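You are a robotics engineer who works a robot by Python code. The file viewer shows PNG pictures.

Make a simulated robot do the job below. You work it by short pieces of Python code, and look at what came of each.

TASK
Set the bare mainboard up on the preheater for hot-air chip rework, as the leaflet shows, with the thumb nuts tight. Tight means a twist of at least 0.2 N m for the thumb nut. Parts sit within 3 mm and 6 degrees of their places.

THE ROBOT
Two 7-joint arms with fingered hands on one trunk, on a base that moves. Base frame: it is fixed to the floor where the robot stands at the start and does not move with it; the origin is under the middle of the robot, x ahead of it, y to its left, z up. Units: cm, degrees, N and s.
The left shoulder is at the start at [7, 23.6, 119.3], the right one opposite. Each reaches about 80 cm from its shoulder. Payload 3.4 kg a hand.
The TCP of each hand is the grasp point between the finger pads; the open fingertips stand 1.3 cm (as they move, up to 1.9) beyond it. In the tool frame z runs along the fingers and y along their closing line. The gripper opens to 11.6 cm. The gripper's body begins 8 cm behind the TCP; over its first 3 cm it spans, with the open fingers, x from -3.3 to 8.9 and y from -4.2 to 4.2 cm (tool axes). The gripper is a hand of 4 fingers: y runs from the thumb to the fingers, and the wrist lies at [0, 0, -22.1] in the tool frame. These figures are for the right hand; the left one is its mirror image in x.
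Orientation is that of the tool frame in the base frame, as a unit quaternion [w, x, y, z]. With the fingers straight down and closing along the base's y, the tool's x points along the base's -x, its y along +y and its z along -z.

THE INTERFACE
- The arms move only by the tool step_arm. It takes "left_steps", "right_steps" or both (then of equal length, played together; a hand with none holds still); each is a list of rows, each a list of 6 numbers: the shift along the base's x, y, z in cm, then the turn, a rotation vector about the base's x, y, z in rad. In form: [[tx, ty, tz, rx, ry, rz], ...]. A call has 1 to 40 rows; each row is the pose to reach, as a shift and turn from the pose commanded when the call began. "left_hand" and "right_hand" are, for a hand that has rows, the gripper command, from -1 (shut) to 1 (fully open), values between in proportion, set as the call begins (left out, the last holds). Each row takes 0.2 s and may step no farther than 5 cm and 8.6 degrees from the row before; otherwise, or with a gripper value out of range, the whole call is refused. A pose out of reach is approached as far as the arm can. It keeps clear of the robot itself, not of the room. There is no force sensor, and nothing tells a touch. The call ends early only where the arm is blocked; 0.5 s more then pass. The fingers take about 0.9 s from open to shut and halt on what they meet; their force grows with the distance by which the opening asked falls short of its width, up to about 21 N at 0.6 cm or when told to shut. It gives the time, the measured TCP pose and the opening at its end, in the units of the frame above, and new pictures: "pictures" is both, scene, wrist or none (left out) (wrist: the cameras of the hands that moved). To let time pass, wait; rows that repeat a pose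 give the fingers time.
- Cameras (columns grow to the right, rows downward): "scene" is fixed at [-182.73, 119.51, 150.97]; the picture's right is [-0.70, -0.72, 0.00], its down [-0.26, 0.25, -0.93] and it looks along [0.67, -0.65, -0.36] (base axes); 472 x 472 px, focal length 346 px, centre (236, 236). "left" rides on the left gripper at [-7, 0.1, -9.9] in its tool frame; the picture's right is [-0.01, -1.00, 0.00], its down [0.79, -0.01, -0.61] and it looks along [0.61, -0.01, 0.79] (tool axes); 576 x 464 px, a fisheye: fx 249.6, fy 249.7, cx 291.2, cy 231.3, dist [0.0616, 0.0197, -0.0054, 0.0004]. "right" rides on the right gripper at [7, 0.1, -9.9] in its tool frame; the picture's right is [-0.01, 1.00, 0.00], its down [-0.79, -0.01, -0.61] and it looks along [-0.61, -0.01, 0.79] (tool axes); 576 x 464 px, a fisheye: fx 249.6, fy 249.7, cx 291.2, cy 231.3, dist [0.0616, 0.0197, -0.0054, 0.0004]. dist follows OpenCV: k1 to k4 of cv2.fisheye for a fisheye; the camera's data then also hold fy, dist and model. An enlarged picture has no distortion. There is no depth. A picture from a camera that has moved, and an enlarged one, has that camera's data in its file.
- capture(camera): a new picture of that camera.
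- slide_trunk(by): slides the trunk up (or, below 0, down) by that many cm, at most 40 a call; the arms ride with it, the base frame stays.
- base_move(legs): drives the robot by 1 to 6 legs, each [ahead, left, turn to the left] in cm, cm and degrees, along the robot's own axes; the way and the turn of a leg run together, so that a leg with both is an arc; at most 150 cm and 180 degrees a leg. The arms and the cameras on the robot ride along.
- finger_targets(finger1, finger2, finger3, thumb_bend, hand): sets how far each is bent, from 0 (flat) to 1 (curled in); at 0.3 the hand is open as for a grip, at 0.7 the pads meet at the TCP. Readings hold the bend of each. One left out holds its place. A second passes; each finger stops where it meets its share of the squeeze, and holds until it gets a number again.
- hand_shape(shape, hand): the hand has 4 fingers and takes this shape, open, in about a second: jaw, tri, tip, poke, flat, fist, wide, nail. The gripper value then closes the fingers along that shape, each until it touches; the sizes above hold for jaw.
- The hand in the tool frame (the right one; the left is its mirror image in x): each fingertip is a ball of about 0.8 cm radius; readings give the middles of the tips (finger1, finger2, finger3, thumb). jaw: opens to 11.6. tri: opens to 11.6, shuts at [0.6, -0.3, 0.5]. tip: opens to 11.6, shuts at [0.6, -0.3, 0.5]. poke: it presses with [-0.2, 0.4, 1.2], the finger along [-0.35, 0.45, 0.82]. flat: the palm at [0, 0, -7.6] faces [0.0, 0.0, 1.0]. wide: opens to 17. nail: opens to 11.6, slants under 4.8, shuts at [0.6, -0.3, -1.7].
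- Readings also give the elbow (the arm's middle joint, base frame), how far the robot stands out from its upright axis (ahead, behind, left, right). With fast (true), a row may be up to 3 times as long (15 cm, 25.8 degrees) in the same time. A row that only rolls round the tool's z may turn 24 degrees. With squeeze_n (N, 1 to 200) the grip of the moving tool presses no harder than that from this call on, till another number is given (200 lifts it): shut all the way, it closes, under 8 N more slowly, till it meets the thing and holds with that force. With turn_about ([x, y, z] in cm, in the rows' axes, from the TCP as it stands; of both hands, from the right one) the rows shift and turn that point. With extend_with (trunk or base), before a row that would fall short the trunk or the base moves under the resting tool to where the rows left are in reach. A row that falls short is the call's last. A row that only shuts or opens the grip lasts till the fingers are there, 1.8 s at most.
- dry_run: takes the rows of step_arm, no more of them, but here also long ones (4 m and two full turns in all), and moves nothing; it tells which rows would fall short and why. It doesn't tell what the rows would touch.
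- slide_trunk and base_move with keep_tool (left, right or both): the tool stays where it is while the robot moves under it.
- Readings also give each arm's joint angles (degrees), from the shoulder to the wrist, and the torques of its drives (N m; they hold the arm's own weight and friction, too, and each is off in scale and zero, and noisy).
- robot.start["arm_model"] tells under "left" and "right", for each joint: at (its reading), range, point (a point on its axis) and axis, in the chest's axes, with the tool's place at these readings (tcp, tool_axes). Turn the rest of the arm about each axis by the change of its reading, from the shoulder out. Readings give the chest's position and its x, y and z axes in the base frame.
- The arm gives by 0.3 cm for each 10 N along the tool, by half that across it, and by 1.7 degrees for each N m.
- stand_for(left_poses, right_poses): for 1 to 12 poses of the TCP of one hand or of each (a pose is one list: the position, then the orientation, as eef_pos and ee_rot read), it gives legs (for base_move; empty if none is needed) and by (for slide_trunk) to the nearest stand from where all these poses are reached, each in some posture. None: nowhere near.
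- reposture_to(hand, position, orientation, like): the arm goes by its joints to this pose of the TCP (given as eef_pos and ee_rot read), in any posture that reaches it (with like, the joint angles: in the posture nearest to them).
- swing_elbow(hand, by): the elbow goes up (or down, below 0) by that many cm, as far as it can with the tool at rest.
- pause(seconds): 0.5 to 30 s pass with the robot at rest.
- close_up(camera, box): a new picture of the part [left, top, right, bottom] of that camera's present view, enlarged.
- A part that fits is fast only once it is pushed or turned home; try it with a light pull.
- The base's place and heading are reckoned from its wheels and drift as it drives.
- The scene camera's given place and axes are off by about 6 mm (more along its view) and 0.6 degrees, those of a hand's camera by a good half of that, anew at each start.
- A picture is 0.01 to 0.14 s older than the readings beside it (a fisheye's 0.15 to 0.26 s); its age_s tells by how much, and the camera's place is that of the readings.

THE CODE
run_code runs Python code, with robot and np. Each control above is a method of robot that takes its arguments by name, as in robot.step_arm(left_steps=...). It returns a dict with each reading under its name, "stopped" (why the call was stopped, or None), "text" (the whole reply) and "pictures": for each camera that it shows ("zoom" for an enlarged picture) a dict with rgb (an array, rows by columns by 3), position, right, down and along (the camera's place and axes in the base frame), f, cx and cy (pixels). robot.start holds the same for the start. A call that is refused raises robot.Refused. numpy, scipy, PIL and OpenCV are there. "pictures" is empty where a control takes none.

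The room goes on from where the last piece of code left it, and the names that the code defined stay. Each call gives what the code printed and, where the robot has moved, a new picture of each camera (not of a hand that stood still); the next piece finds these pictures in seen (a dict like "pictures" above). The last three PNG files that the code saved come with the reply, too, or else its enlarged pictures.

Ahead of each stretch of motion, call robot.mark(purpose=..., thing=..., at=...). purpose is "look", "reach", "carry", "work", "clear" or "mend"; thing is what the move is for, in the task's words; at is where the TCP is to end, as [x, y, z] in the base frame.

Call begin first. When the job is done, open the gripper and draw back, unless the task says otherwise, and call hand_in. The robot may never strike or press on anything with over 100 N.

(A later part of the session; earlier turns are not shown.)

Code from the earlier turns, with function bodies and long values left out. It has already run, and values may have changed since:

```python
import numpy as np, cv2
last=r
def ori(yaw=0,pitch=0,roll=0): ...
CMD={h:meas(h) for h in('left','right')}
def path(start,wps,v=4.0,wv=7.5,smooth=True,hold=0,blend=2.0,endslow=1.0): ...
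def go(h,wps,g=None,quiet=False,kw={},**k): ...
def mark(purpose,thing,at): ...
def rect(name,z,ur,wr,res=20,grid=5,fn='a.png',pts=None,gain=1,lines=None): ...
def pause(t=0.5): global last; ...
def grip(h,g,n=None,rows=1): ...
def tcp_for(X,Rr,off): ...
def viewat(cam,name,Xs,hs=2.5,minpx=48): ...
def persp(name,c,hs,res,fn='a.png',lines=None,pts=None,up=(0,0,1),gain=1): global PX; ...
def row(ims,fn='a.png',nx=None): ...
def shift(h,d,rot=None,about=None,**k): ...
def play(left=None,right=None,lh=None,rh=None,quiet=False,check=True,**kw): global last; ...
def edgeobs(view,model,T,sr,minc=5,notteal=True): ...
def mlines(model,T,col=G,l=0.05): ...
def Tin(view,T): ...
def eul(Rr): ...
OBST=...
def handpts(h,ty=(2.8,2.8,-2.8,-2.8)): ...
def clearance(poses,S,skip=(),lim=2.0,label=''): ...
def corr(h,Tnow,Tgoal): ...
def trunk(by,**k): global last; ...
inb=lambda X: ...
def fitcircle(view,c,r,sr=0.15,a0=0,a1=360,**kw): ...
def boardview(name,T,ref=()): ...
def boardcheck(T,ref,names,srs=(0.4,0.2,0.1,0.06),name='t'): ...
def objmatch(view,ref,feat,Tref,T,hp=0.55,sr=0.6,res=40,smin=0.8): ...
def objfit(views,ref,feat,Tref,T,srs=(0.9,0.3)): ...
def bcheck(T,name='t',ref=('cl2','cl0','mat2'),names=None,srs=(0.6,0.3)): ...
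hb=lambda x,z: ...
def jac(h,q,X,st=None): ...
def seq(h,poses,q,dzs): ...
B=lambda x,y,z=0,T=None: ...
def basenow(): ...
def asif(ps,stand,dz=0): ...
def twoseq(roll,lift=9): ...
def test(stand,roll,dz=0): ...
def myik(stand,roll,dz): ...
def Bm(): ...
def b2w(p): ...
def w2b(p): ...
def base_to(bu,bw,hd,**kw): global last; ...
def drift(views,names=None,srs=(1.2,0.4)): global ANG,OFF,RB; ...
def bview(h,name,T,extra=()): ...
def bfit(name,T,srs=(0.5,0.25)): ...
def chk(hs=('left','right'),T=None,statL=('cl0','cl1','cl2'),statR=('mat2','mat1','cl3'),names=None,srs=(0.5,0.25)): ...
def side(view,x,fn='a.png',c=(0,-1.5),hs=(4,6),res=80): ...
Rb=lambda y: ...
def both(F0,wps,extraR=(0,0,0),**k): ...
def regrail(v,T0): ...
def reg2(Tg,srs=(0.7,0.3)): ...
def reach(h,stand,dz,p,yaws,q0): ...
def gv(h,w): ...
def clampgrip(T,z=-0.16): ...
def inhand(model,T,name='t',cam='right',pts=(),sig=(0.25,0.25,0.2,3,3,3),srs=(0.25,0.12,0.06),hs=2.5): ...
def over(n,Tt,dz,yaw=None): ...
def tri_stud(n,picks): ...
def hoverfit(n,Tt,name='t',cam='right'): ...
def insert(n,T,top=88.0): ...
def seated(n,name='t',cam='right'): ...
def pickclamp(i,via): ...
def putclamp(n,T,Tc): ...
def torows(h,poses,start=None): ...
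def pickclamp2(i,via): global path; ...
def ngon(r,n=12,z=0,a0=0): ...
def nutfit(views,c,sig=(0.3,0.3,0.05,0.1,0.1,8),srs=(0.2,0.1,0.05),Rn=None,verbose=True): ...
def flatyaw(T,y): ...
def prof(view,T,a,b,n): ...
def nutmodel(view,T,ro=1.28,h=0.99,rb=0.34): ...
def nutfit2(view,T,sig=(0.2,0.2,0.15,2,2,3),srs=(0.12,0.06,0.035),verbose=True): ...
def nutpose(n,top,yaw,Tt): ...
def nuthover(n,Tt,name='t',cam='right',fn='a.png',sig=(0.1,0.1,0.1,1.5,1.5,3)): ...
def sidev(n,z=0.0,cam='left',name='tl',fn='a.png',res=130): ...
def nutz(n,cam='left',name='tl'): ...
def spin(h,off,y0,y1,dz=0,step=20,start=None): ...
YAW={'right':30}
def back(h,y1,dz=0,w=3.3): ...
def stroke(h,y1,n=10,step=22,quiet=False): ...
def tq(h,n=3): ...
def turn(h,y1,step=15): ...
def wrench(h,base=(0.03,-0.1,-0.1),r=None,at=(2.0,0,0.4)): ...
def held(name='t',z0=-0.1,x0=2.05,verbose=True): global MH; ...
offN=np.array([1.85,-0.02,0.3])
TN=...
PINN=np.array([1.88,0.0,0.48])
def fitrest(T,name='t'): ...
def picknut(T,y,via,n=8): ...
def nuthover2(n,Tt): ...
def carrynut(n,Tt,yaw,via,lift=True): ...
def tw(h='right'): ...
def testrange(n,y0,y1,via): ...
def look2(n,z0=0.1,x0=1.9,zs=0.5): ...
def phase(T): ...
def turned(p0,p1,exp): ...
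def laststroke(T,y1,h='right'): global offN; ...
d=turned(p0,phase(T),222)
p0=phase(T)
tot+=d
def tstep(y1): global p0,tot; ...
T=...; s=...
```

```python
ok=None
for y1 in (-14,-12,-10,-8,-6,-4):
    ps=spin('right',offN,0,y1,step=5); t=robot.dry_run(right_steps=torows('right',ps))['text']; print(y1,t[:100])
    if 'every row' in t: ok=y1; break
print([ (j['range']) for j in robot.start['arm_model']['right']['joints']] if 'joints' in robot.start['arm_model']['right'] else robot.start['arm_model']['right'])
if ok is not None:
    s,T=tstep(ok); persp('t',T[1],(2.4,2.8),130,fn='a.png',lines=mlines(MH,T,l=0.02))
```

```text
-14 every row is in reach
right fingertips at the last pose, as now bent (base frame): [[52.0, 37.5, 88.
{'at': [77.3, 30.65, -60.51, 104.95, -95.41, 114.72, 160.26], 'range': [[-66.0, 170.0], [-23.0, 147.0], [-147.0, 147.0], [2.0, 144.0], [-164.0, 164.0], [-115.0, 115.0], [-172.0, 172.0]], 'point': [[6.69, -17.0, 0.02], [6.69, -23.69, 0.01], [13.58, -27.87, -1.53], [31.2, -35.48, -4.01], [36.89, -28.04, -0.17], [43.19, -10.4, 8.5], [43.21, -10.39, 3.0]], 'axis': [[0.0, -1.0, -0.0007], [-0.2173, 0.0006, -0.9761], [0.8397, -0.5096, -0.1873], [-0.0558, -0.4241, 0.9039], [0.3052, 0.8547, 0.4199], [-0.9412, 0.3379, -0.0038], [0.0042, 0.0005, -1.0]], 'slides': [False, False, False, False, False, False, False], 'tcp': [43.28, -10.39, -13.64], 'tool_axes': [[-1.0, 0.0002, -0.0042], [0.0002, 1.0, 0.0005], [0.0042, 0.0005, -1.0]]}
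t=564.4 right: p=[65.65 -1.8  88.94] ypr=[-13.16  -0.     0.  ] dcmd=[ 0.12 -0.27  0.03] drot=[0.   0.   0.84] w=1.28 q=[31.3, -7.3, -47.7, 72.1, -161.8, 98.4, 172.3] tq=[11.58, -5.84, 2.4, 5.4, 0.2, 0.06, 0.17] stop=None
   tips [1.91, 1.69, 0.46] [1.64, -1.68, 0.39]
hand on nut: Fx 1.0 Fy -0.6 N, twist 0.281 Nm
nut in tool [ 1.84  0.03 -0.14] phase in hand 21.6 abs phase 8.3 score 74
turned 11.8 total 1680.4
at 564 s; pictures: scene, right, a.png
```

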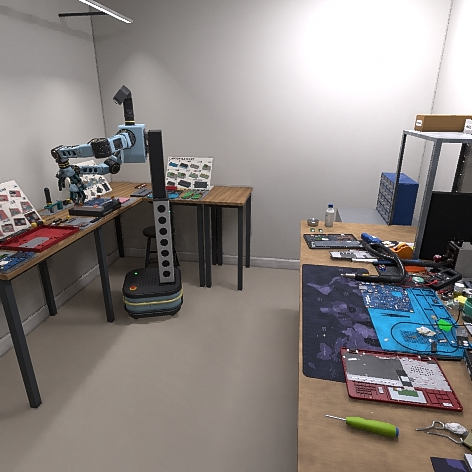

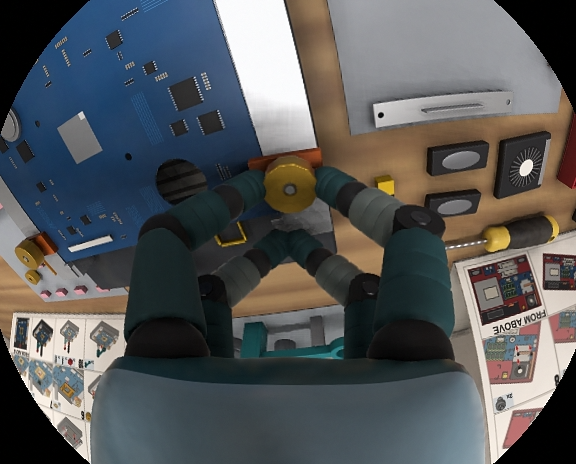

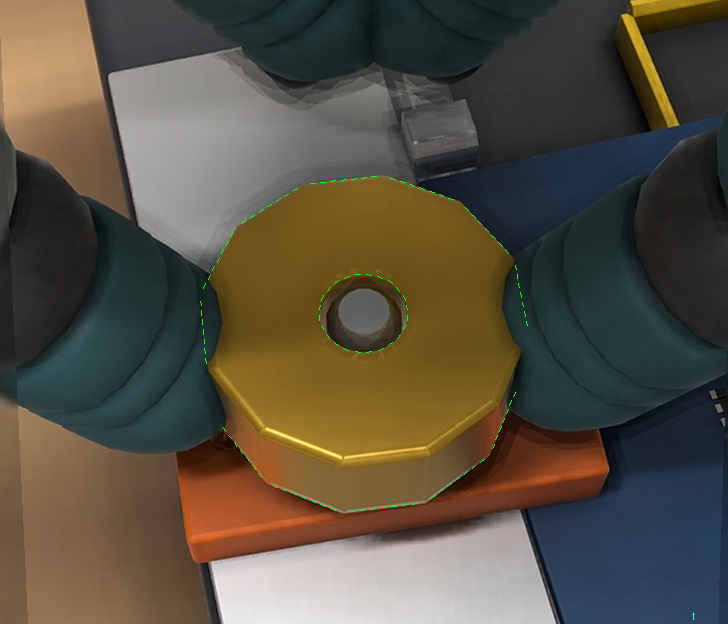

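```python
P,Q=CMD['right']; OBST['nFL']=([62.6,-2.6,87],[65.3,0.1,89])
via=[(P+[0,0,3.2],ori(-10)),([61.5,-10,92.5],ori(55)),([61.5,-21,92.5],ori(115)),([65,-32,91],ori(175)),([69,-42,87.5],ori(235))]
y=flatyaw(TN['C'],270); Rg=ori(y); g=tcp_for(np.r_[TN['C'][1][:2],81.35],Rg,PINN)
ps=path(CMD['right'],via+[(g+[0,0,3],Rg),(g,Rg)],v=3.4,wv=8.2,blend=1.2,endslow=2.5); print(y,len(ps))
cl=clearance(ps[4:],handpts('right',(2.5,2.5,-2.5,-2.5)),lim=2)
t=robot.dry_run(right_steps=torows('right',ps[::-1][::2][::-1]))['text']; print(t[:200])
assert 'every row' in t and min(v[0] for k,v in cl.items() if k!='table')>0.8
mark('clear','thumb nut',P+[0,0,3])
grip('right',gv('right',3.4))
offN=np.array([1.87,-0.01,0.3])
Tt=picknut(TN['C'],270,via); print(Tt[1])
T=held(z0=0.05,x0=1.9); persp('t',T[1],(2.4,2.8),130,fn='a.png',lines=mlines(MH,T,l=0.02)); Tt=Tin('t',T)
```

```text
270.4185139955851 40
 clearances (cm,row): {'nFL': (1.96, 0), 'nFR': (1.26, 17), 'sFR': (1.41, 17), 'table': (0.48, 35)}
every row is in reach
right fingertips at the last pose, as now bent (base frame): [[86.0, 5.4, 81.5], [87.2, 1.6, 81.5], [86.4, 1.0, 81.5], [83.4, 3.3, 81.5]]
grip 3.47 [[1.88, 2.49, 0.44], [-1.88, 2.51, 0.42], [-1.87, -2.51, 0.56], [1.88, -2.57, 0.41]] [0.58, 0.58, 0.59, 0.58] None
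R clearances (cm,row): {'sFL': (1.25, 0), 'railL': (1.13, 0), 'nFL': (0.19, 0), 'sFR': (1.41, 21), 'nFR': (1.26, 21), 'table': (0.48, 39)}
t=574.8 right: p=[ 71.59 -47.46  81.97] ypr=[-89.69  -0.     0.26] dcmd=[ 0.08 -0.27  0.14] drot=[ 0.   -0.26 -0.11] w=3.47 q=[40.7, 77.9, -86.7, 100.7, -112.6, 48.3, -128.2] tq=[6.28, 6.5, 4.3, 0.84, -0.01, -0.12, -0.08] stop=None
rest nut [ 71.51 -45.37  81.69] score 77
nut in tool [ 2.01 -0.05  0.18]
grip 1.83 [[1.97, 1.94, 0.35], [-1.92, 0.98, 0.56], [-1.91, -0.94, 0.48], [1.9, -2.12, 0.47]] [0.62, 0.69, 0.69, 0.61] None
[ 2.01 -0.05  0.18]
nut in tool [ 2.02 -0.07  0.17] phase in hand 5.2 abs phase 5.5 score 93
at 577 s; pictures: scene, right, b.png, a.png
```

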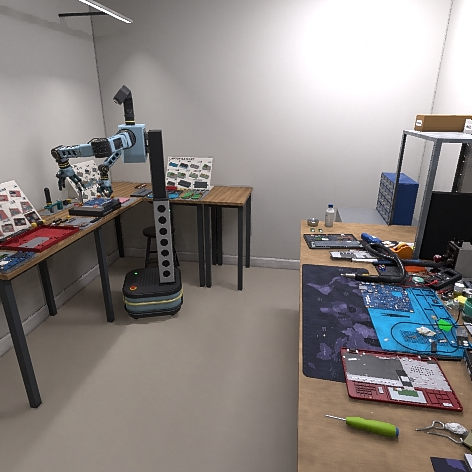

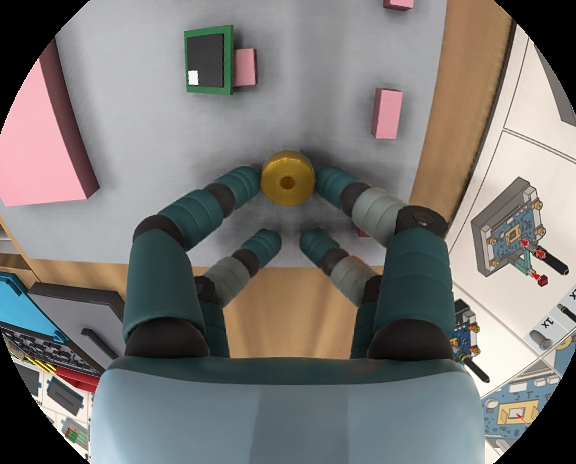

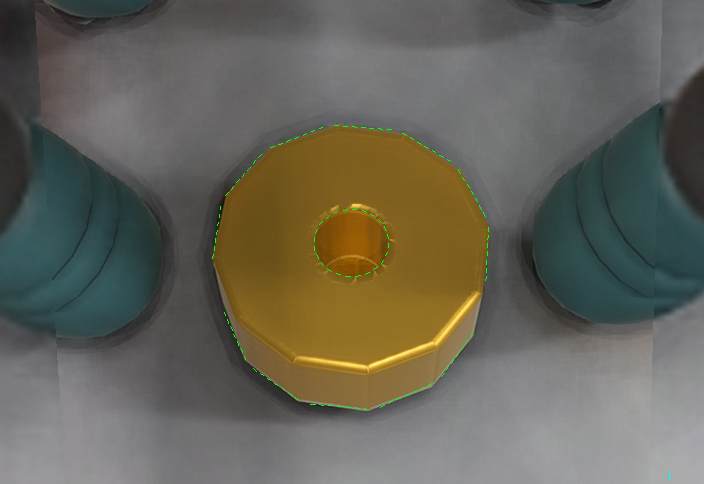

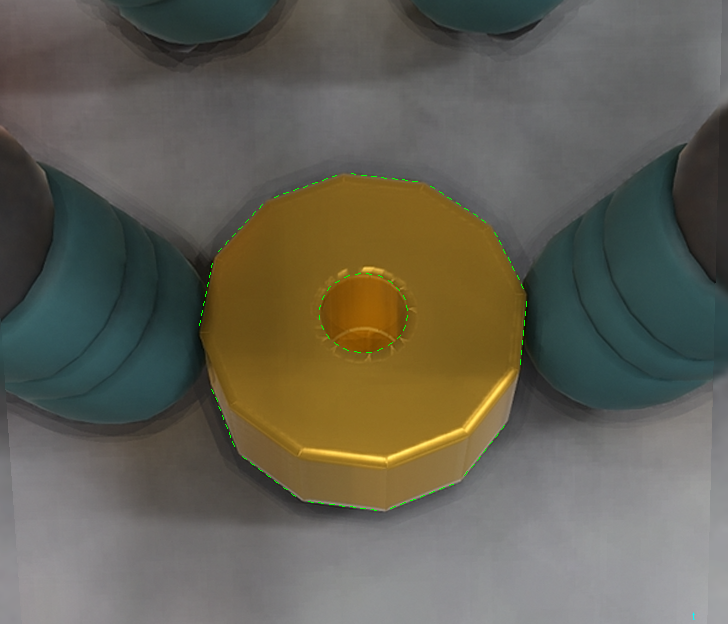

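```python
viaN=[([68,-39,88.5],ori(285)),([62.5,-28,92.7],ori(305)),([57.5,-13,92.7],ori(335))]
carrynut('NL',Tt,365,viaN)
T=nuthover2('NL',Tt)
```

```text
21
R clearances (cm,row): {'table': (1.26, 0), 'sNL': (1.37, 20)}
t=582.1 right: p=[54.97 -1.23 91.16] ypr=[ 5.07  0.11 -0.04] dcmd=[ 0.08 -0.15  0.14] drot=[-0.03 -0.11  0.07] w=0.0 q=[62.0, 1.8, -95.5, 88.2, -118.1, 83.5, -164.8] tq=[10.6, -1.88, 5.49, 2.44, 0.0, -0.18, -0.04] stop=None
edgefit dx [-0.09  0.03  0.12 -0.   -0.01  0.08] +- [0.01 0.01 0.02 0.1  0.09 0.05] inl 59/91/200 rms 0.011
edgefit dx [-0.   -0.02 -0.01  0.04  0.07 -0.43] +- [0.05 0.04 0.11 1.45 1.48 2.5 ] inl 14/14/108 rms 0.018
nut top [ 0.15 -0.19  1.85] bottom [ 0.14 -0.19  0.35] [99.58  0.15  0.26] in tool [ 2.09 -0.08  0.24]
objfit 25/25 rms 0.020
by board: bottom rel. stud [ 0.2  -0.11  0.4 ] [ 0.69 -0.21 -0.02]
left line of sight [ 0.   -0.79 -0.61]
at 583 s; pictures: scene, right, b.png, a.png
```

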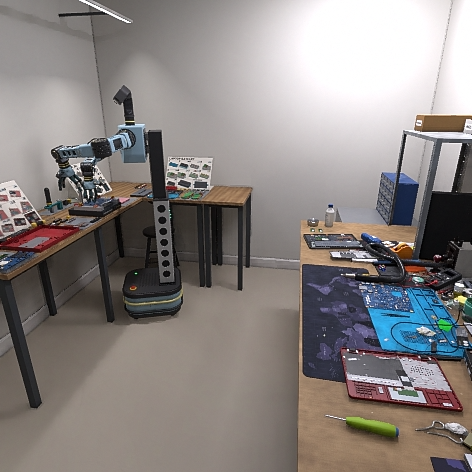

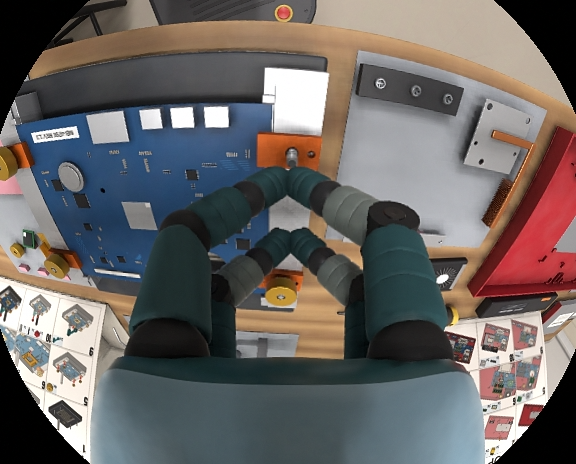

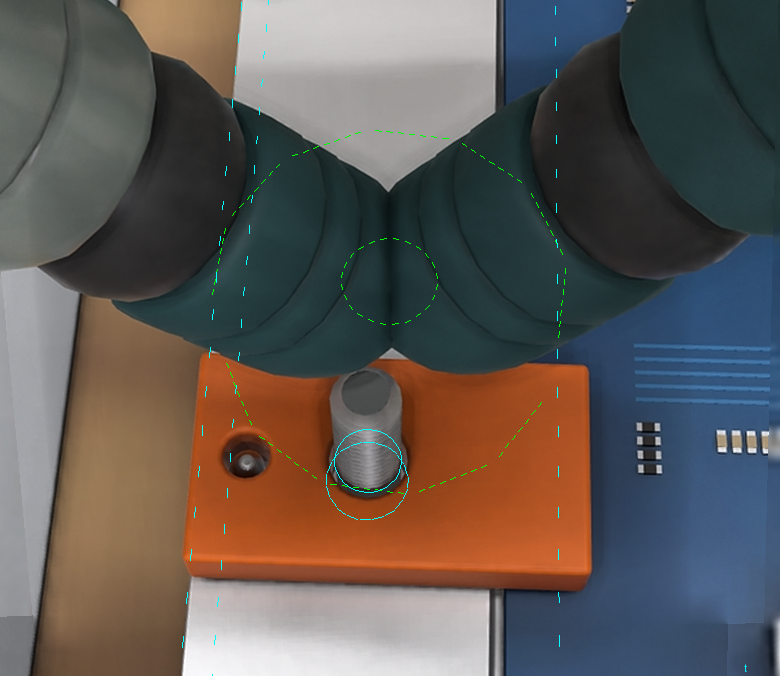

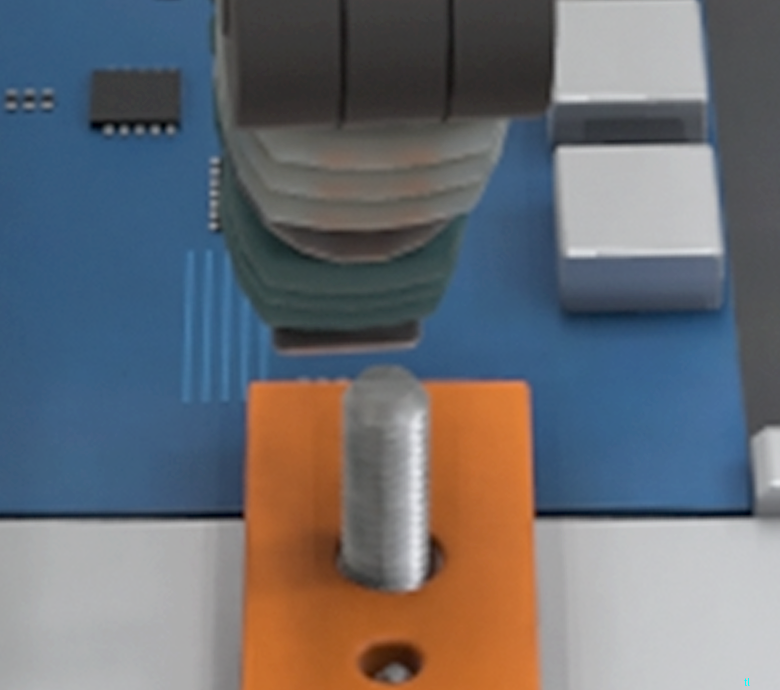

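```python
viewat('right','t3',[[71,-45,81],[69,-38,81],[65,-30,82]],hs=5,minpx=30)
viewat('left','tl',[[71,-45,81],[69,-38,81],[65,-30,82]],hs=5,minpx=30)
a=persp('t3',[70,-42,81],(6,9),50,fn=None,pts=[[71.51,-45.37,81.7],[71.51,-45.37,80.2]])
b=persp('tl',[70,-42,81],(6,9),50,fn=None,pts=[[71.51,-45.37,81.7],[71.51,-45.37,80.2]])
row([a,b])
```

```text
at 583 s; pictures: a.png
```

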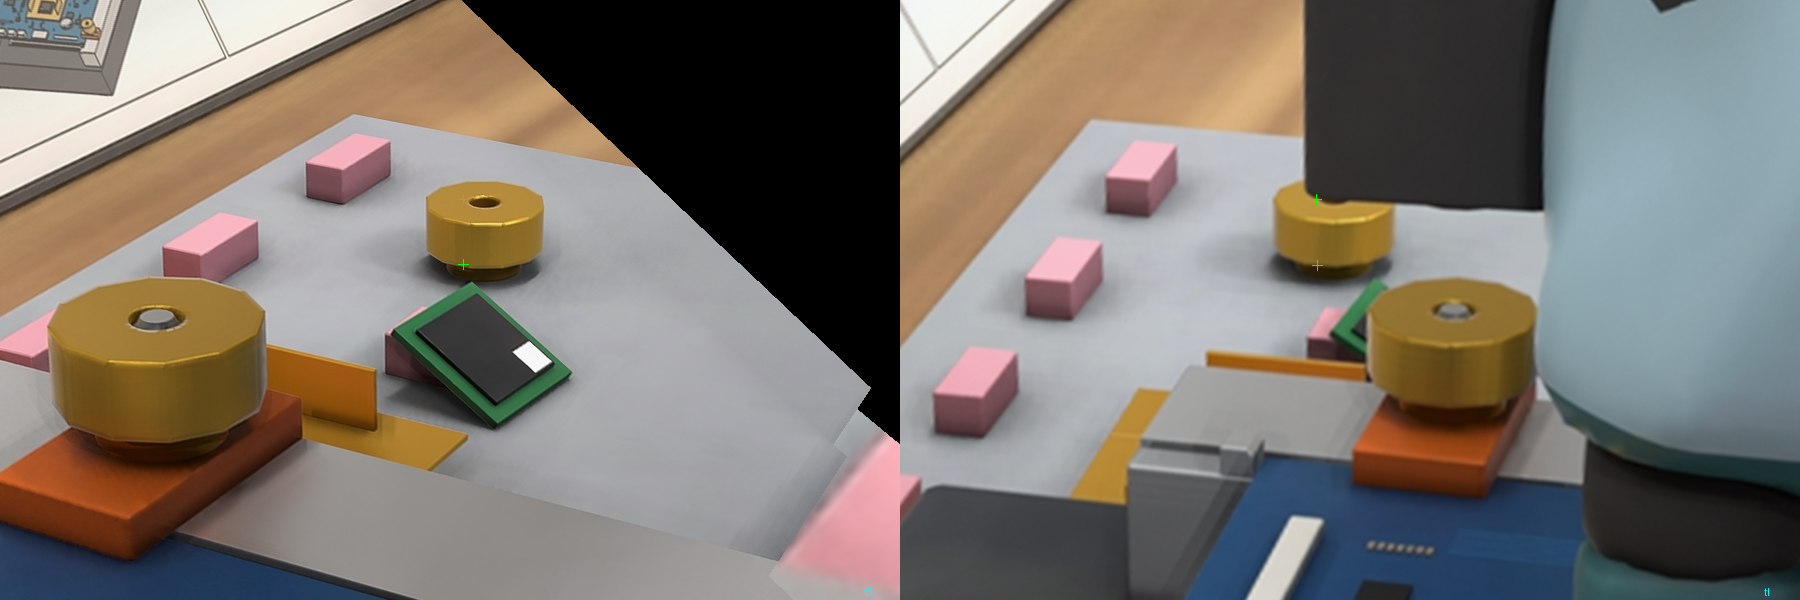

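```python
Rg=ori(268); c=np.array([71.2,-45.35,81.7]); g=tcp_for(c-[0,0,0.5],Rg,PINN)
mark('mend','thumb nut',g)
P,Q=CMD['right']
ps=path(CMD['right'],[(P+[0.5,-2,1.5],ori(358)),([57.5,-13,92.7],ori(335)),([62.5,-28,92.7],ori(305)),([68.5,-40,88.0],ori(280)),(g+[0,0,2.6],Rg)],v=3.6,wv=8.2,blend=1.5,endslow=1.5)
clearance(ps,handpts('right',(2.5,2.5,-2.5,-2.5)),lim=2)
play(right=ps,rh=gv('right',3.6)); pause(0.5)
best=None
for a in (0,10,20):
  for du in(-0.2,0.1,0.3):
    T,m=fitrest((Rb(a),c+[du,0,0])) if best is None else (nutfit2('t',(Rb(a),c+[du,0,0]),sig=(0.15,0.15,0.05,0.1,0.1,5),verbose=False))
    Y_=T[0].apply([k[0] for k in m])+T[1]; ok,o_,N,Y=edgeobs('t',m,T,0.04); sc=(ok&(np.abs(((Y_-o_)*N).sum(1))<0.012)).sum()
    if best is None or sc>best[0]: best=(sc,T,m)
sc,T,m=best; print(sc,T[1],eul(T[0]),Tin('t',T)[1]); persp('t',T[1],(2.4,3.4),110,fn='a.png',lines=mlines(m,T,l=0.02))
```

```text
clearances (cm,row): {'sNL': (1.75, 0)}
t=587.1 right: p=[ 71.09 -47.49  84.41] ypr=[-91.58   0.01  -0.26] dcmd=[-0.05 -0.26  0.13] drot=[0.   0.26 0.42] w=3.57 q=[42.8, 81.7, -86.6, 105.8, -111.6, 51.0, -125.8] tq=[6.71, 6.5, 4.92, 0.52, 0.07, -0.05, -0.11] stop=None
rest nut [ 71.02 -45.15  81.66] score 45
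48 [ 71.01 -45.35  81.59] [15.21 -0.02 -0.02] [ 1.91 -0.11  2.62]
at 588 s; pictures: scene, right, a.png
```

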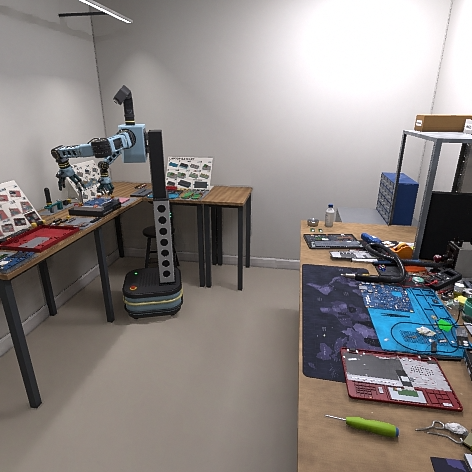

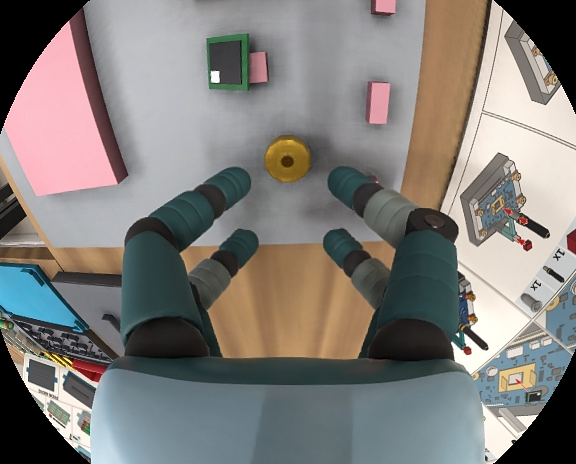

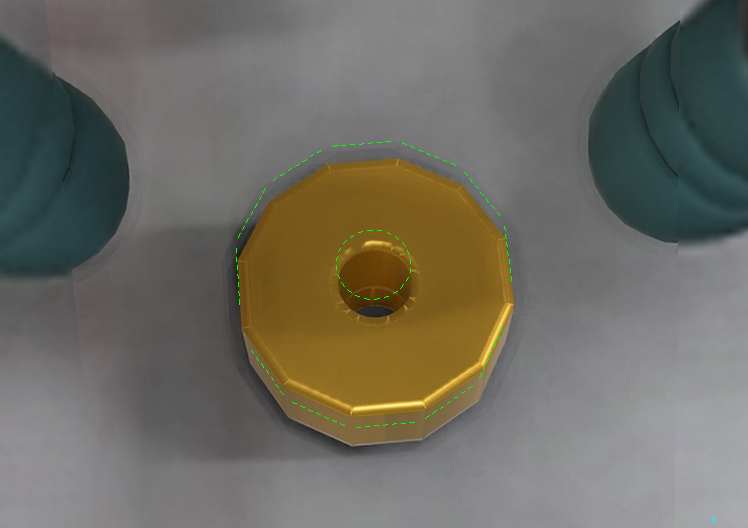

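```python
def bestnut(name,c,dus=(-0.15,0,0.15),dws=(-0.15,0,0.15),angs=(0,10,20),sig=(0.15,0.15,0.08,0.1,0.1,5)):
    best=None
    for a in angs:
      for du in dus:
        for dw in dws:
          T,m=nutfit2(name,(Rb(a),np.array(c)+[du,dw,0]),sig=sig,verbose=False)
          Y_=T[0].apply([k[0] for k in m])+T[1]; ok,o_,N,Y=edgeobs(name,m,T,0.04); sc=(ok&(np.abs(((Y_-o_)*N).sum(1))<0.012)).sum()
          if best is None or sc>best[0]: best=(sc,T,m)
    return best
sc,T,m=bestnut('t',[71.0,-45.1,81.65],dus=(0,))
print(sc,T[1],eul(T[0]),Tin('t',T)[1]); persp('t',T[1],(2.4,3.4),110,fn='a.png',lines=mlines(m,T,l=0.02))
```

```text
102 [ 71.01 -45.18  81.56] [15.18 -0.01  0.01] [ 2.07 -0.11  2.65]
at 588 s; pictures: a.png
```

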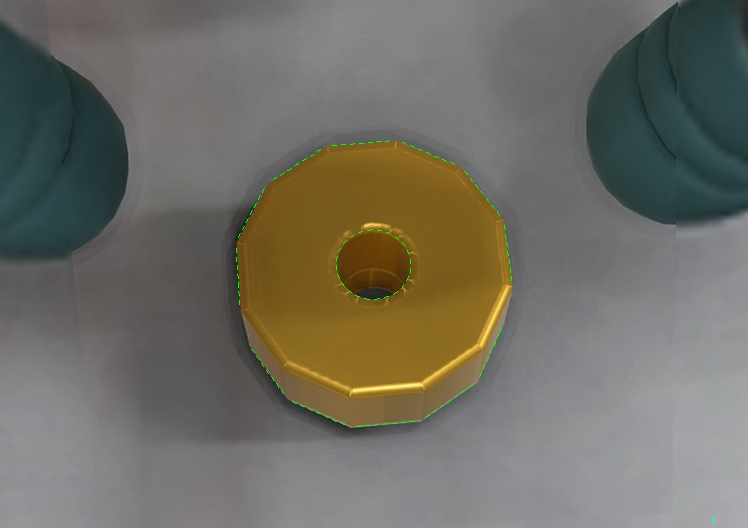

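```python
P,Q=CMD['right']; Tt=Tin('t',T); X=P+Q.apply(Tt[1]); Rg=ori(270.2); g=X-Rg.apply([1.9,0,0.0])
go('right',[(g+[0,0,1.2],Rg),(g,Rg)],v=1.0,blend=0.5,endslow=1.5); pause(0.5)
viewat('right','t',[T[1]],hs=2.6); sc,T,m=bestnut('t',T[1]+[0,0,0.05],dus=(-0.1,0.1),angs=(15,))
print(sc,T[1],eul(T[0]),Tin('t',T)[1]); persp('t',T[1],(2.4,3.4),110,fn='a.png',lines=mlines(m,T,l=0.02))
```

```text
t=589.1 right: p=[ 71.11 -47.21  81.67] ypr=[-89.69  -0.15   0.05] dcmd=[ 0.01 -0.16  0.04] drot=[ 0.15 -0.05  0.11] w=3.57 q=[40.8, 77.9, -87.6, 101.3, -113.3, 48.0, -127.1] tq=[6.0, 6.38, 4.35, 0.76, 0.02, -0.26, -0.08] stop=None
100 [ 70.92 -45.26  81.67] [15.21 -0.01  0.01] [ 1.94 -0.01 -0.05]
at 590 s; pictures: scene, right, a.png
```

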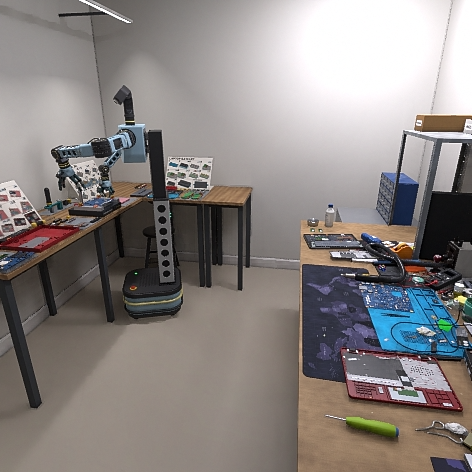

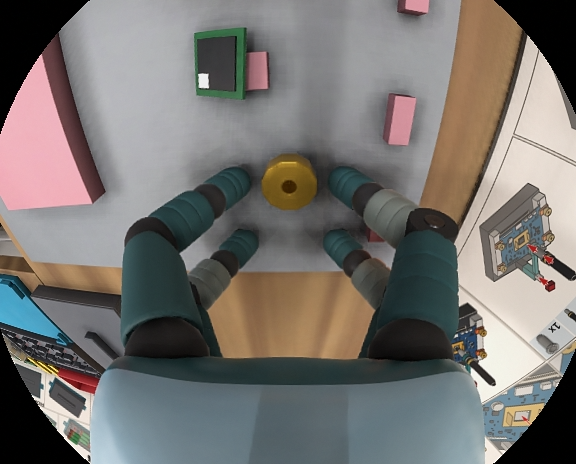

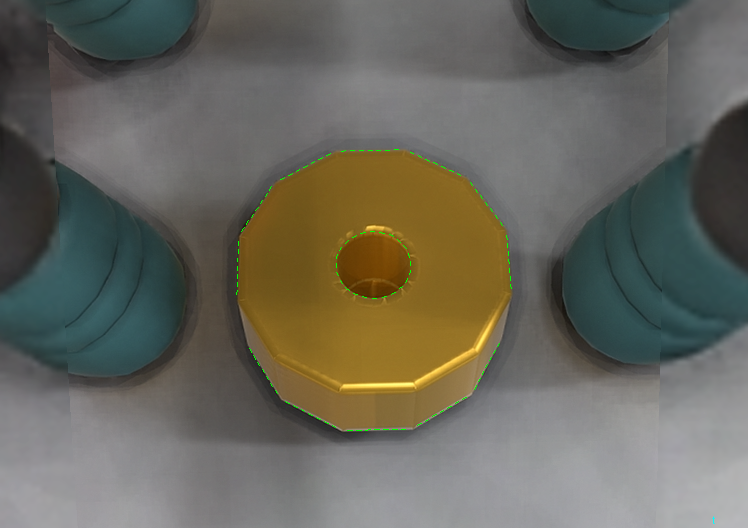

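```python
grip('right',-1,8); pause(0.5); print(last['right_fingertips'])
P,Q=CMD['right']; mark('carry','thumb nut',nutpose('NL',89.3,365,(None,np.array([1.9,0,0.1])))[0])
go('right',[(P+[0,0,2.5],Q)],v=1.0); print(last['right_fingertips'])
T=held(z0=0.1,x0=1.9); persp('t',T[1],(2.4,2.8),130,fn='a.png',lines=mlines(MH,T,l=0.02)); Tt=Tin('t',T)
```

```text
grip 1.47 [[1.92, 1.95, 0.53], [-1.95, 0.86, 0.52], [-1.87, -0.63, 0.5], [1.96, -1.97, 0.49]] [0.62, 0.69, 0.71, 0.62] None
[[1.93, 1.76, 0.41], [-1.91, 0.69, 0.37], [-1.9, -0.37, 0.41], [1.94, -1.77, 0.37]]
t=593.0 right: p=[ 71.04 -47.16  84.22] ypr=[-89.69  -0.15   0.05] dcmd=[-0.07 -0.11  0.09] drot=[ 0.15 -0.05  0.11] w=1.47 q=[42.2, 81.3, -86.2, 105.7, -112.2, 50.8, -127.2] tq=[6.99, 7.63, 5.3, 0.92, 0.13, -0.03, -0.19] stop=None
[[1.93, 1.76, 0.41], [-1.91, 0.69, 0.37], [-1.9, -0.37, 0.41], [1.94, -1.77, 0.37]]
nut in tool [ 1.9  -0.05 -0.07] phase in hand 17.8 abs phase 18.0 score 73
at 593 s; pictures: scene, right, a.png
```

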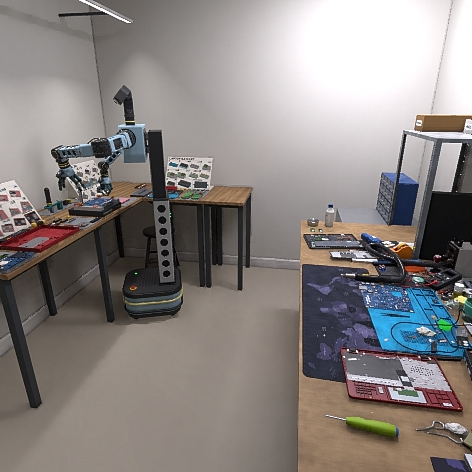

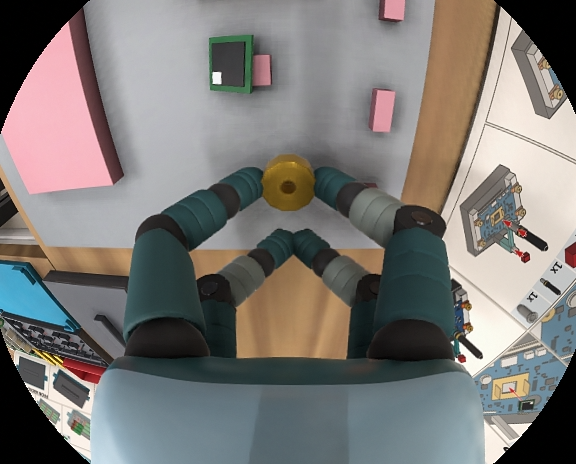

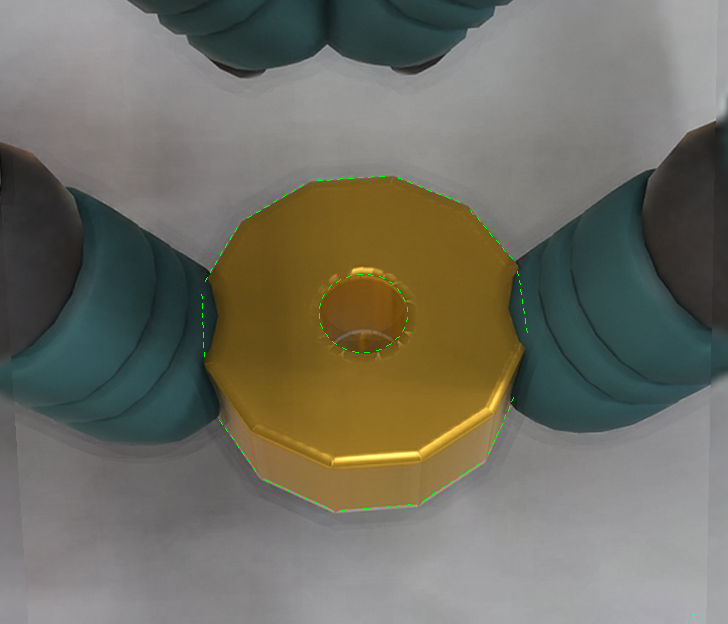

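```python
h1=nutpose('NL',90.8,365,Tt); h1=(h1[0]+[-0.2,0.12,0],h1[1])
ps=path(CMD['right'],viaN+[(h1[0]+[0,0,1.2],ori(357)),h1],v=3.2,wv=8.2,blend=1.2,endslow=1.5)
clearance(ps,handpts('right',(2,0.8,-0.8,-2)),label='R',lim=2)
play(right=ps); pause(0.5); YAW['right']=365
T=nuthover2('NL',Tt)
```

```text
R clearances (cm,row): {'sNL': (1.11, 19)}
t=598.0 right: p=[54.52 -1.29 90.76] ypr=[ 4.82 -0.22  0.08] dcmd=[-0.07 -0.31  0.03] drot=[ 0.06  0.22 -0.18] w=1.47 q=[61.3, 1.7, -95.7, 88.4, -118.8, 83.3, -164.1] tq=[10.47, -1.92, 5.5, 2.3, 0.05, -0.12, -0.11] stop=None
edgefit dx [-0.18  0.19 -0.05  0.01 -0.02  0.1 ] +- [0.01 0.01 0.02 0.1  0.09 0.05] inl 71/98/200 rms 0.011
edgefit dx [-0.    0.    0.   -0.03 -0.03 -0.02] +- [0.02 0.01 0.03 0.82 0.85 1.34] inl 86/86/108 rms 0.005
nut top [-0.17 -0.12  1.9 ] bottom [-0.16 -0.13  0.4 ] [112.81   0.38  -0.11] in tool [ 1.94 -0.03 -0.1 ]
objfit 24/24 rms 0.019
by board: bottom rel. stud [-0.11 -0.04  0.41] [ 0.73 -0.13  0.07]
left line of sight [ 0.   -0.79 -0.61]
at 599 s; pictures: scene, right, b.png, a.png
```

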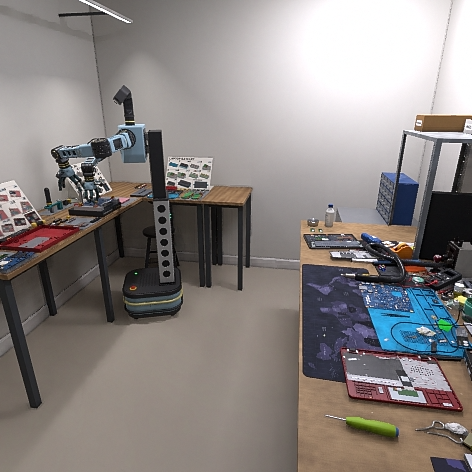

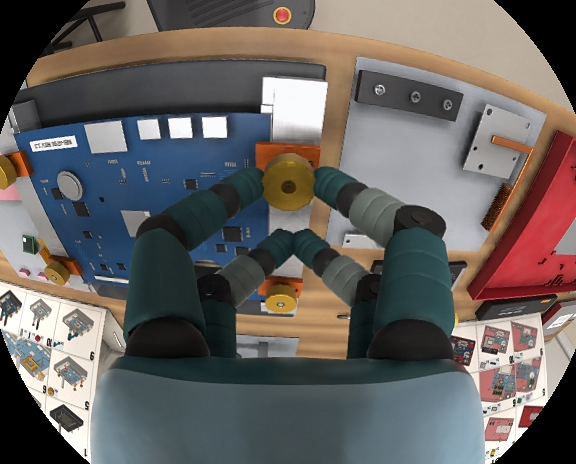

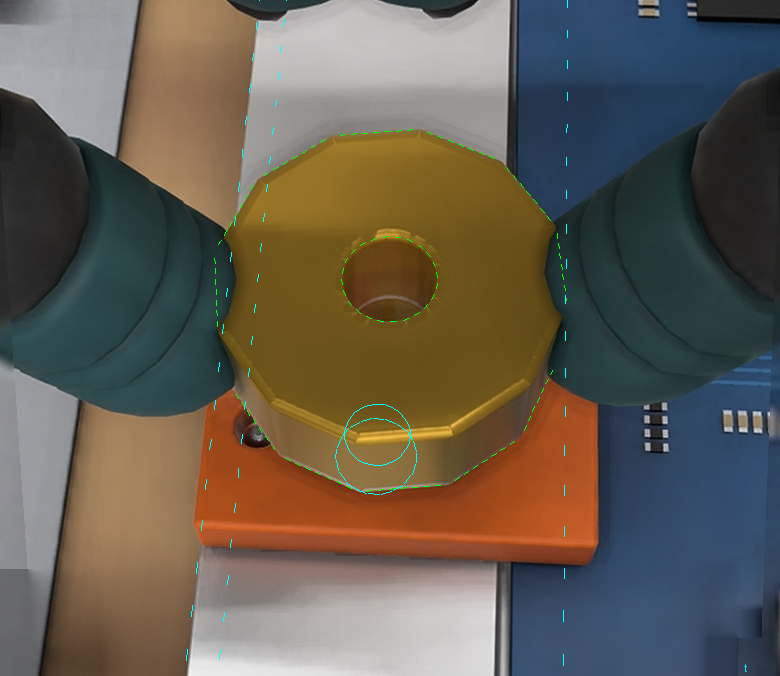

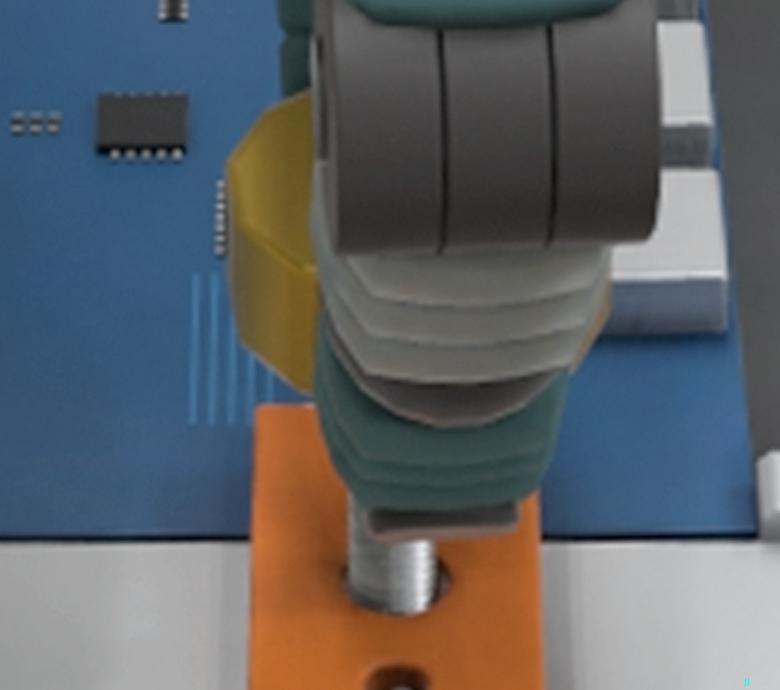

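```python
go('right',[shift('right',[0.16,0.11,-0.05]),shift('right',[0.16,0.11,-0.6])],v=0.3,blend=0.1); pause(0.5)
T=look2('NL',-0.1,1.93)
```

```text
t=600.0 right: p=[54.7  -1.17 90.2 ] ypr=[ 4.82 -0.25 -0.03] dcmd=[-0.04 -0.29  0.07] drot=[-0.05  0.25 -0.18] w=1.35 q=[61.0, 1.4, -96.0, 87.0, -119.0, 82.4, -164.8] tq=[11.0, -2.23, 6.06, 2.34, 0.05, -0.11, -0.14] stop=None
nut in tool [ 1.95 -0.13 -0.09] phase in hand 19.5 abs phase 24.3 score 69
rel stud [-0.05 -0.11  1.38]
hand on nut: Fx 0.4 Fy -0.1 N, twist -0.009 Nm
[54.77 -1.14 90.26] [54.74 -0.88 90.13]
at 601 s; pictures: scene, right, a.png
```

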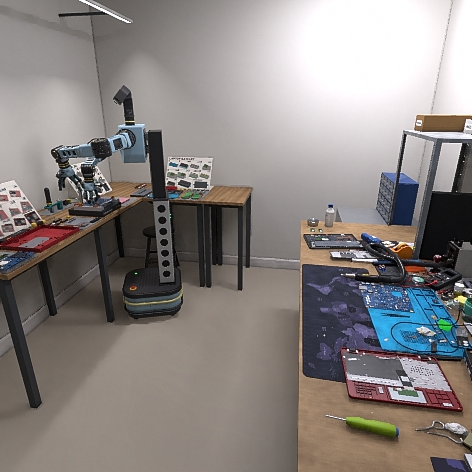

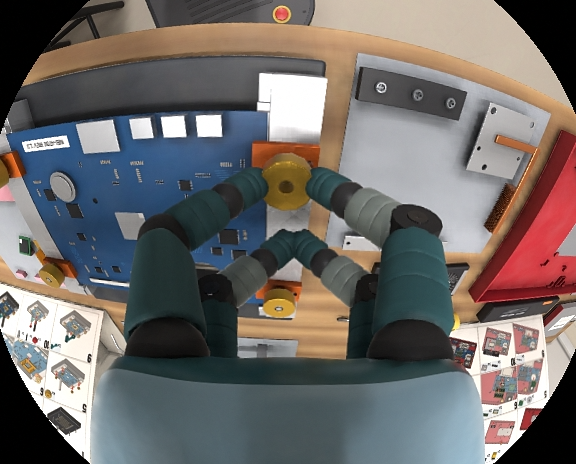

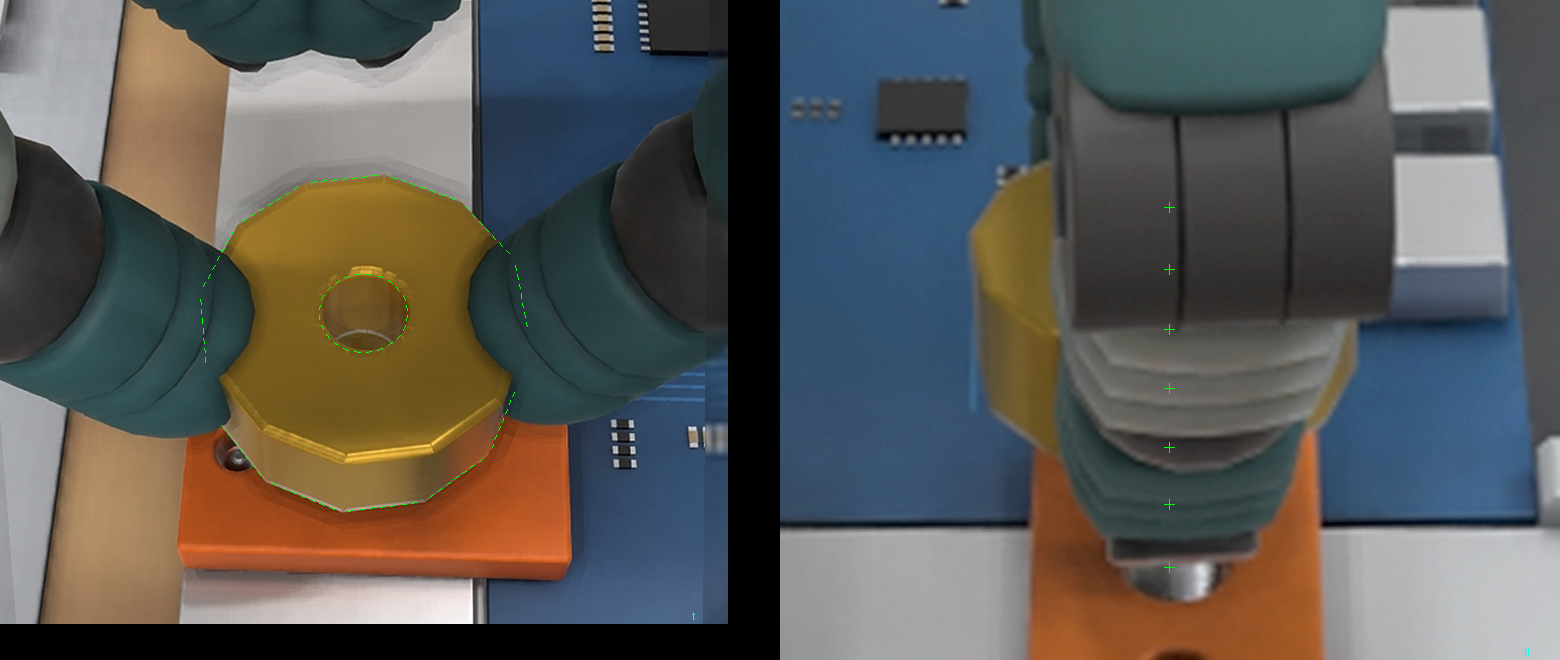

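```python
Tt=Tin('t',T); T=nuthover('NL',Tt,fn='a.png',sig=(0.12,0.12,0.15,1.5,1.5,3)); print(last['right_fingertips'])
```

```text
edgefit dx [-0.11 -0.03  0.08 -0.01 -0.02  0.12] +- [0.01 0.01 0.02 0.1  0.09 0.05] inl 66/99/200 rms 0.011
edgefit dx [ 0.   -0.    0.    0.08  0.16  0.04] +- [0.02 0.01 0.03 0.84 0.89 1.36] inl 83/83/108 rms 0.007
nut top [ 0.07 -0.1   1.3 ] bottom [ 0.04 -0.05 -0.2 ] [-5.14  1.41  1.49] in tool [ 1.93 -0.14 -0.08]
[[1.86, 1.36, 0.33], [-1.93, 0.59, 0.45], [-1.9, -0.15, 0.4], [1.88, -1.62, 0.27]]
at 601 s; pictures: a.png
```

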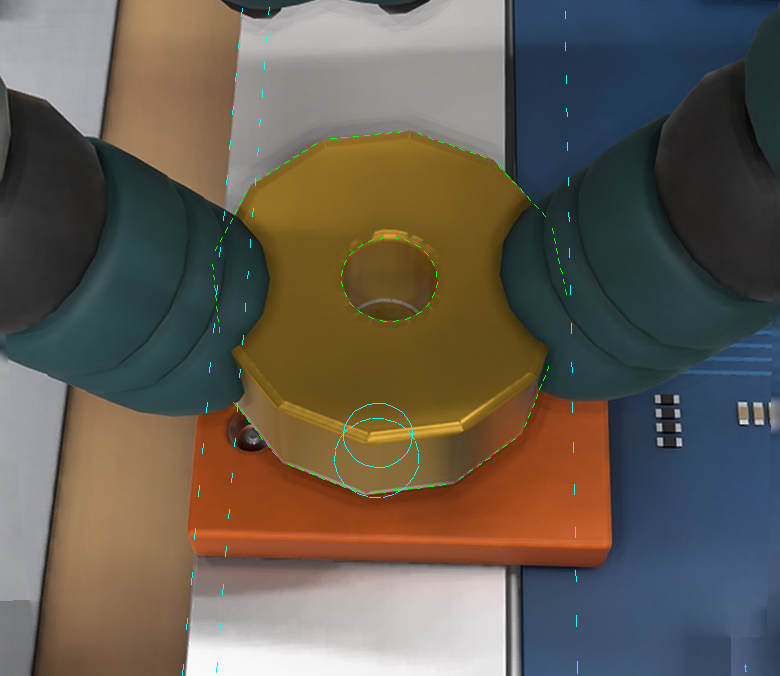

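```python
go('right',[shift('right',[-0.04,0.07,-0.25]),shift('right',[-0.04,0.07,-1.05])],v=0.35,blend=0.1); pause(0.5)
T=look2('NL',-0.1,1.93,0.0); print(CMD['right'][0]+CMD['right'][1].apply(offN))
for y1 in (0,5,10,15):
    ps=spin('right',offN,365,y1,step=22); t=robot.dry_run(right_steps=torows('right',ps))['text']; print(y1,t[:100])
clearance(spin('right',offN,365,5,step=10),handpts('right',(2.6,2.6,-2.6,-2.6)),skip=('sNL',),lim=3)
```

```text
t=602.0 right: p=[54.76 -1.05 89.37] ypr=[ 4.96 -0.22  0.08] dcmd=[ 0.05 -0.24  0.29] drot=[ 0.06  0.22 -0.04] w=1.31 q=[60.3, 0.9, -96.8, 85.4, -119.4, 81.2, -165.4] tq=[9.71, -2.55, 4.92, 1.41, -0.1, -0.27, -0.17] stop=None
nut in tool [ 1.97 -0.12 -0.18] phase in hand 20.0 abs phase 24.9 score 76
rel stud [0.03 0.02 0.39]
hand on nut: Fx -1.1 Fy 1.2 N, twist -0.004 Nm
[54.87 -1.01 89.16] [54.7  -0.81 89.08]
[52.84 -0.98 88.78]
0 every row is in reach
right fingertips at the last pose, as now bent (base frame): [[42.9, 30.8, 88.
5 every row is in reach
right fingertips at the last pose, as now bent (base frame): [[42.8, 30.7, 88.
10 every row is in reach
right fingertips at the last pose, as now bent (base frame): [[42.7, 30.6, 88.
15 every row is in reach
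right fingertips at the last pose, as now bent (base frame): [[42.6, 30.5, 88.
 clearances (cm,row): {'railL': (0.38, 36), 'pin2': (1.53, 12)}
at 603 s; pictures: scene, right, a.png
```

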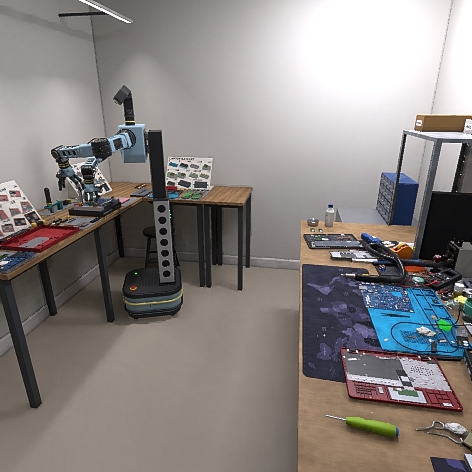

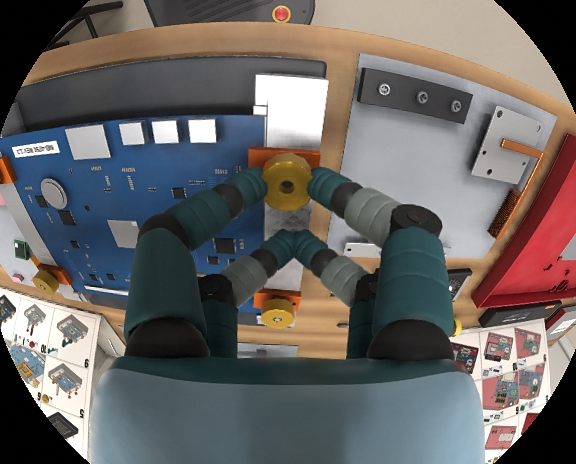

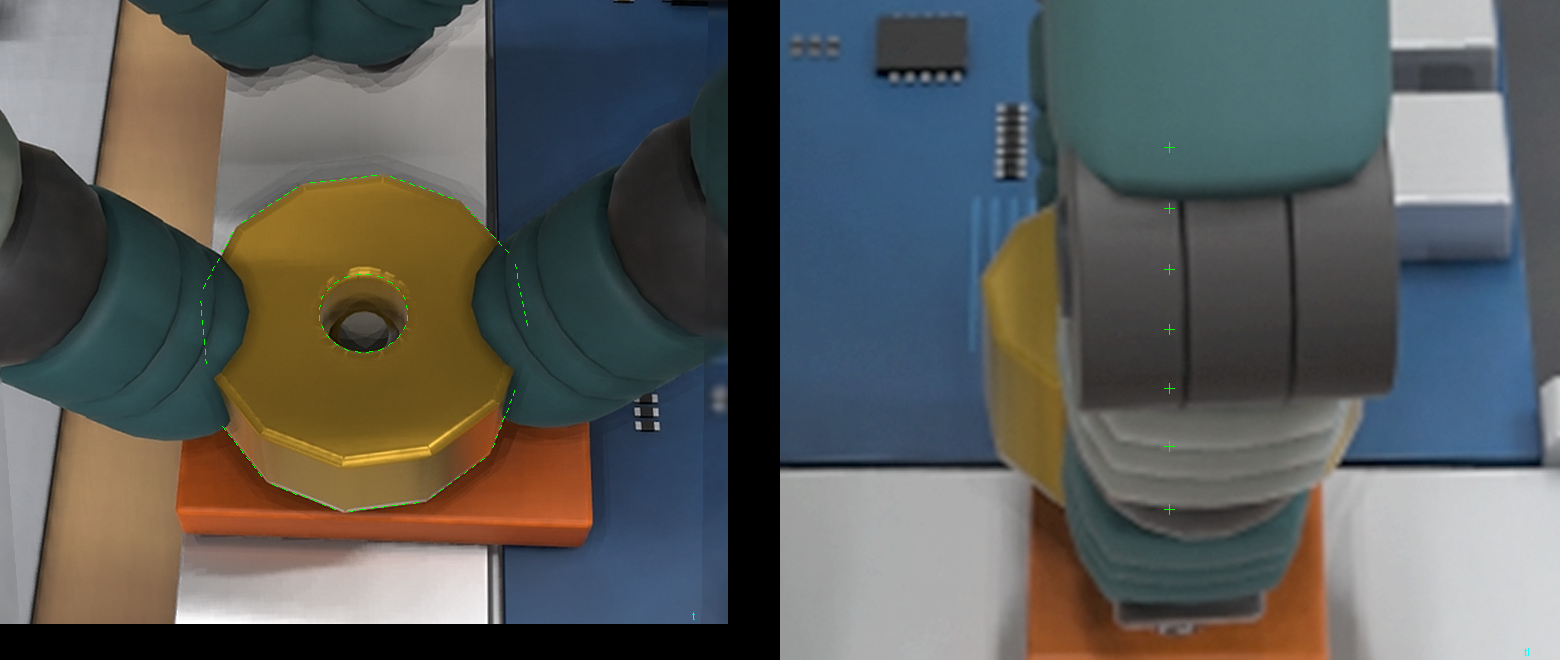

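```python
viewat('right','t3',[[51.5,-5.8,87.3],[53,-1.3,87.4]],hs=3); viewat('left','tl',[[51.5,-5.8,87.3],[53,-1.3,87.4]],hs=3,minpx=30)
ims=[]
for z in(87.4,87.6,87.8):
    for v in('t3','tl'): ims.append(rect(v,z,(48.5,55),(-9,-1),res=60,grid=1,fn=None))
row(ims,nx=2)
```

```text
at 603 s; pictures: a.png
```

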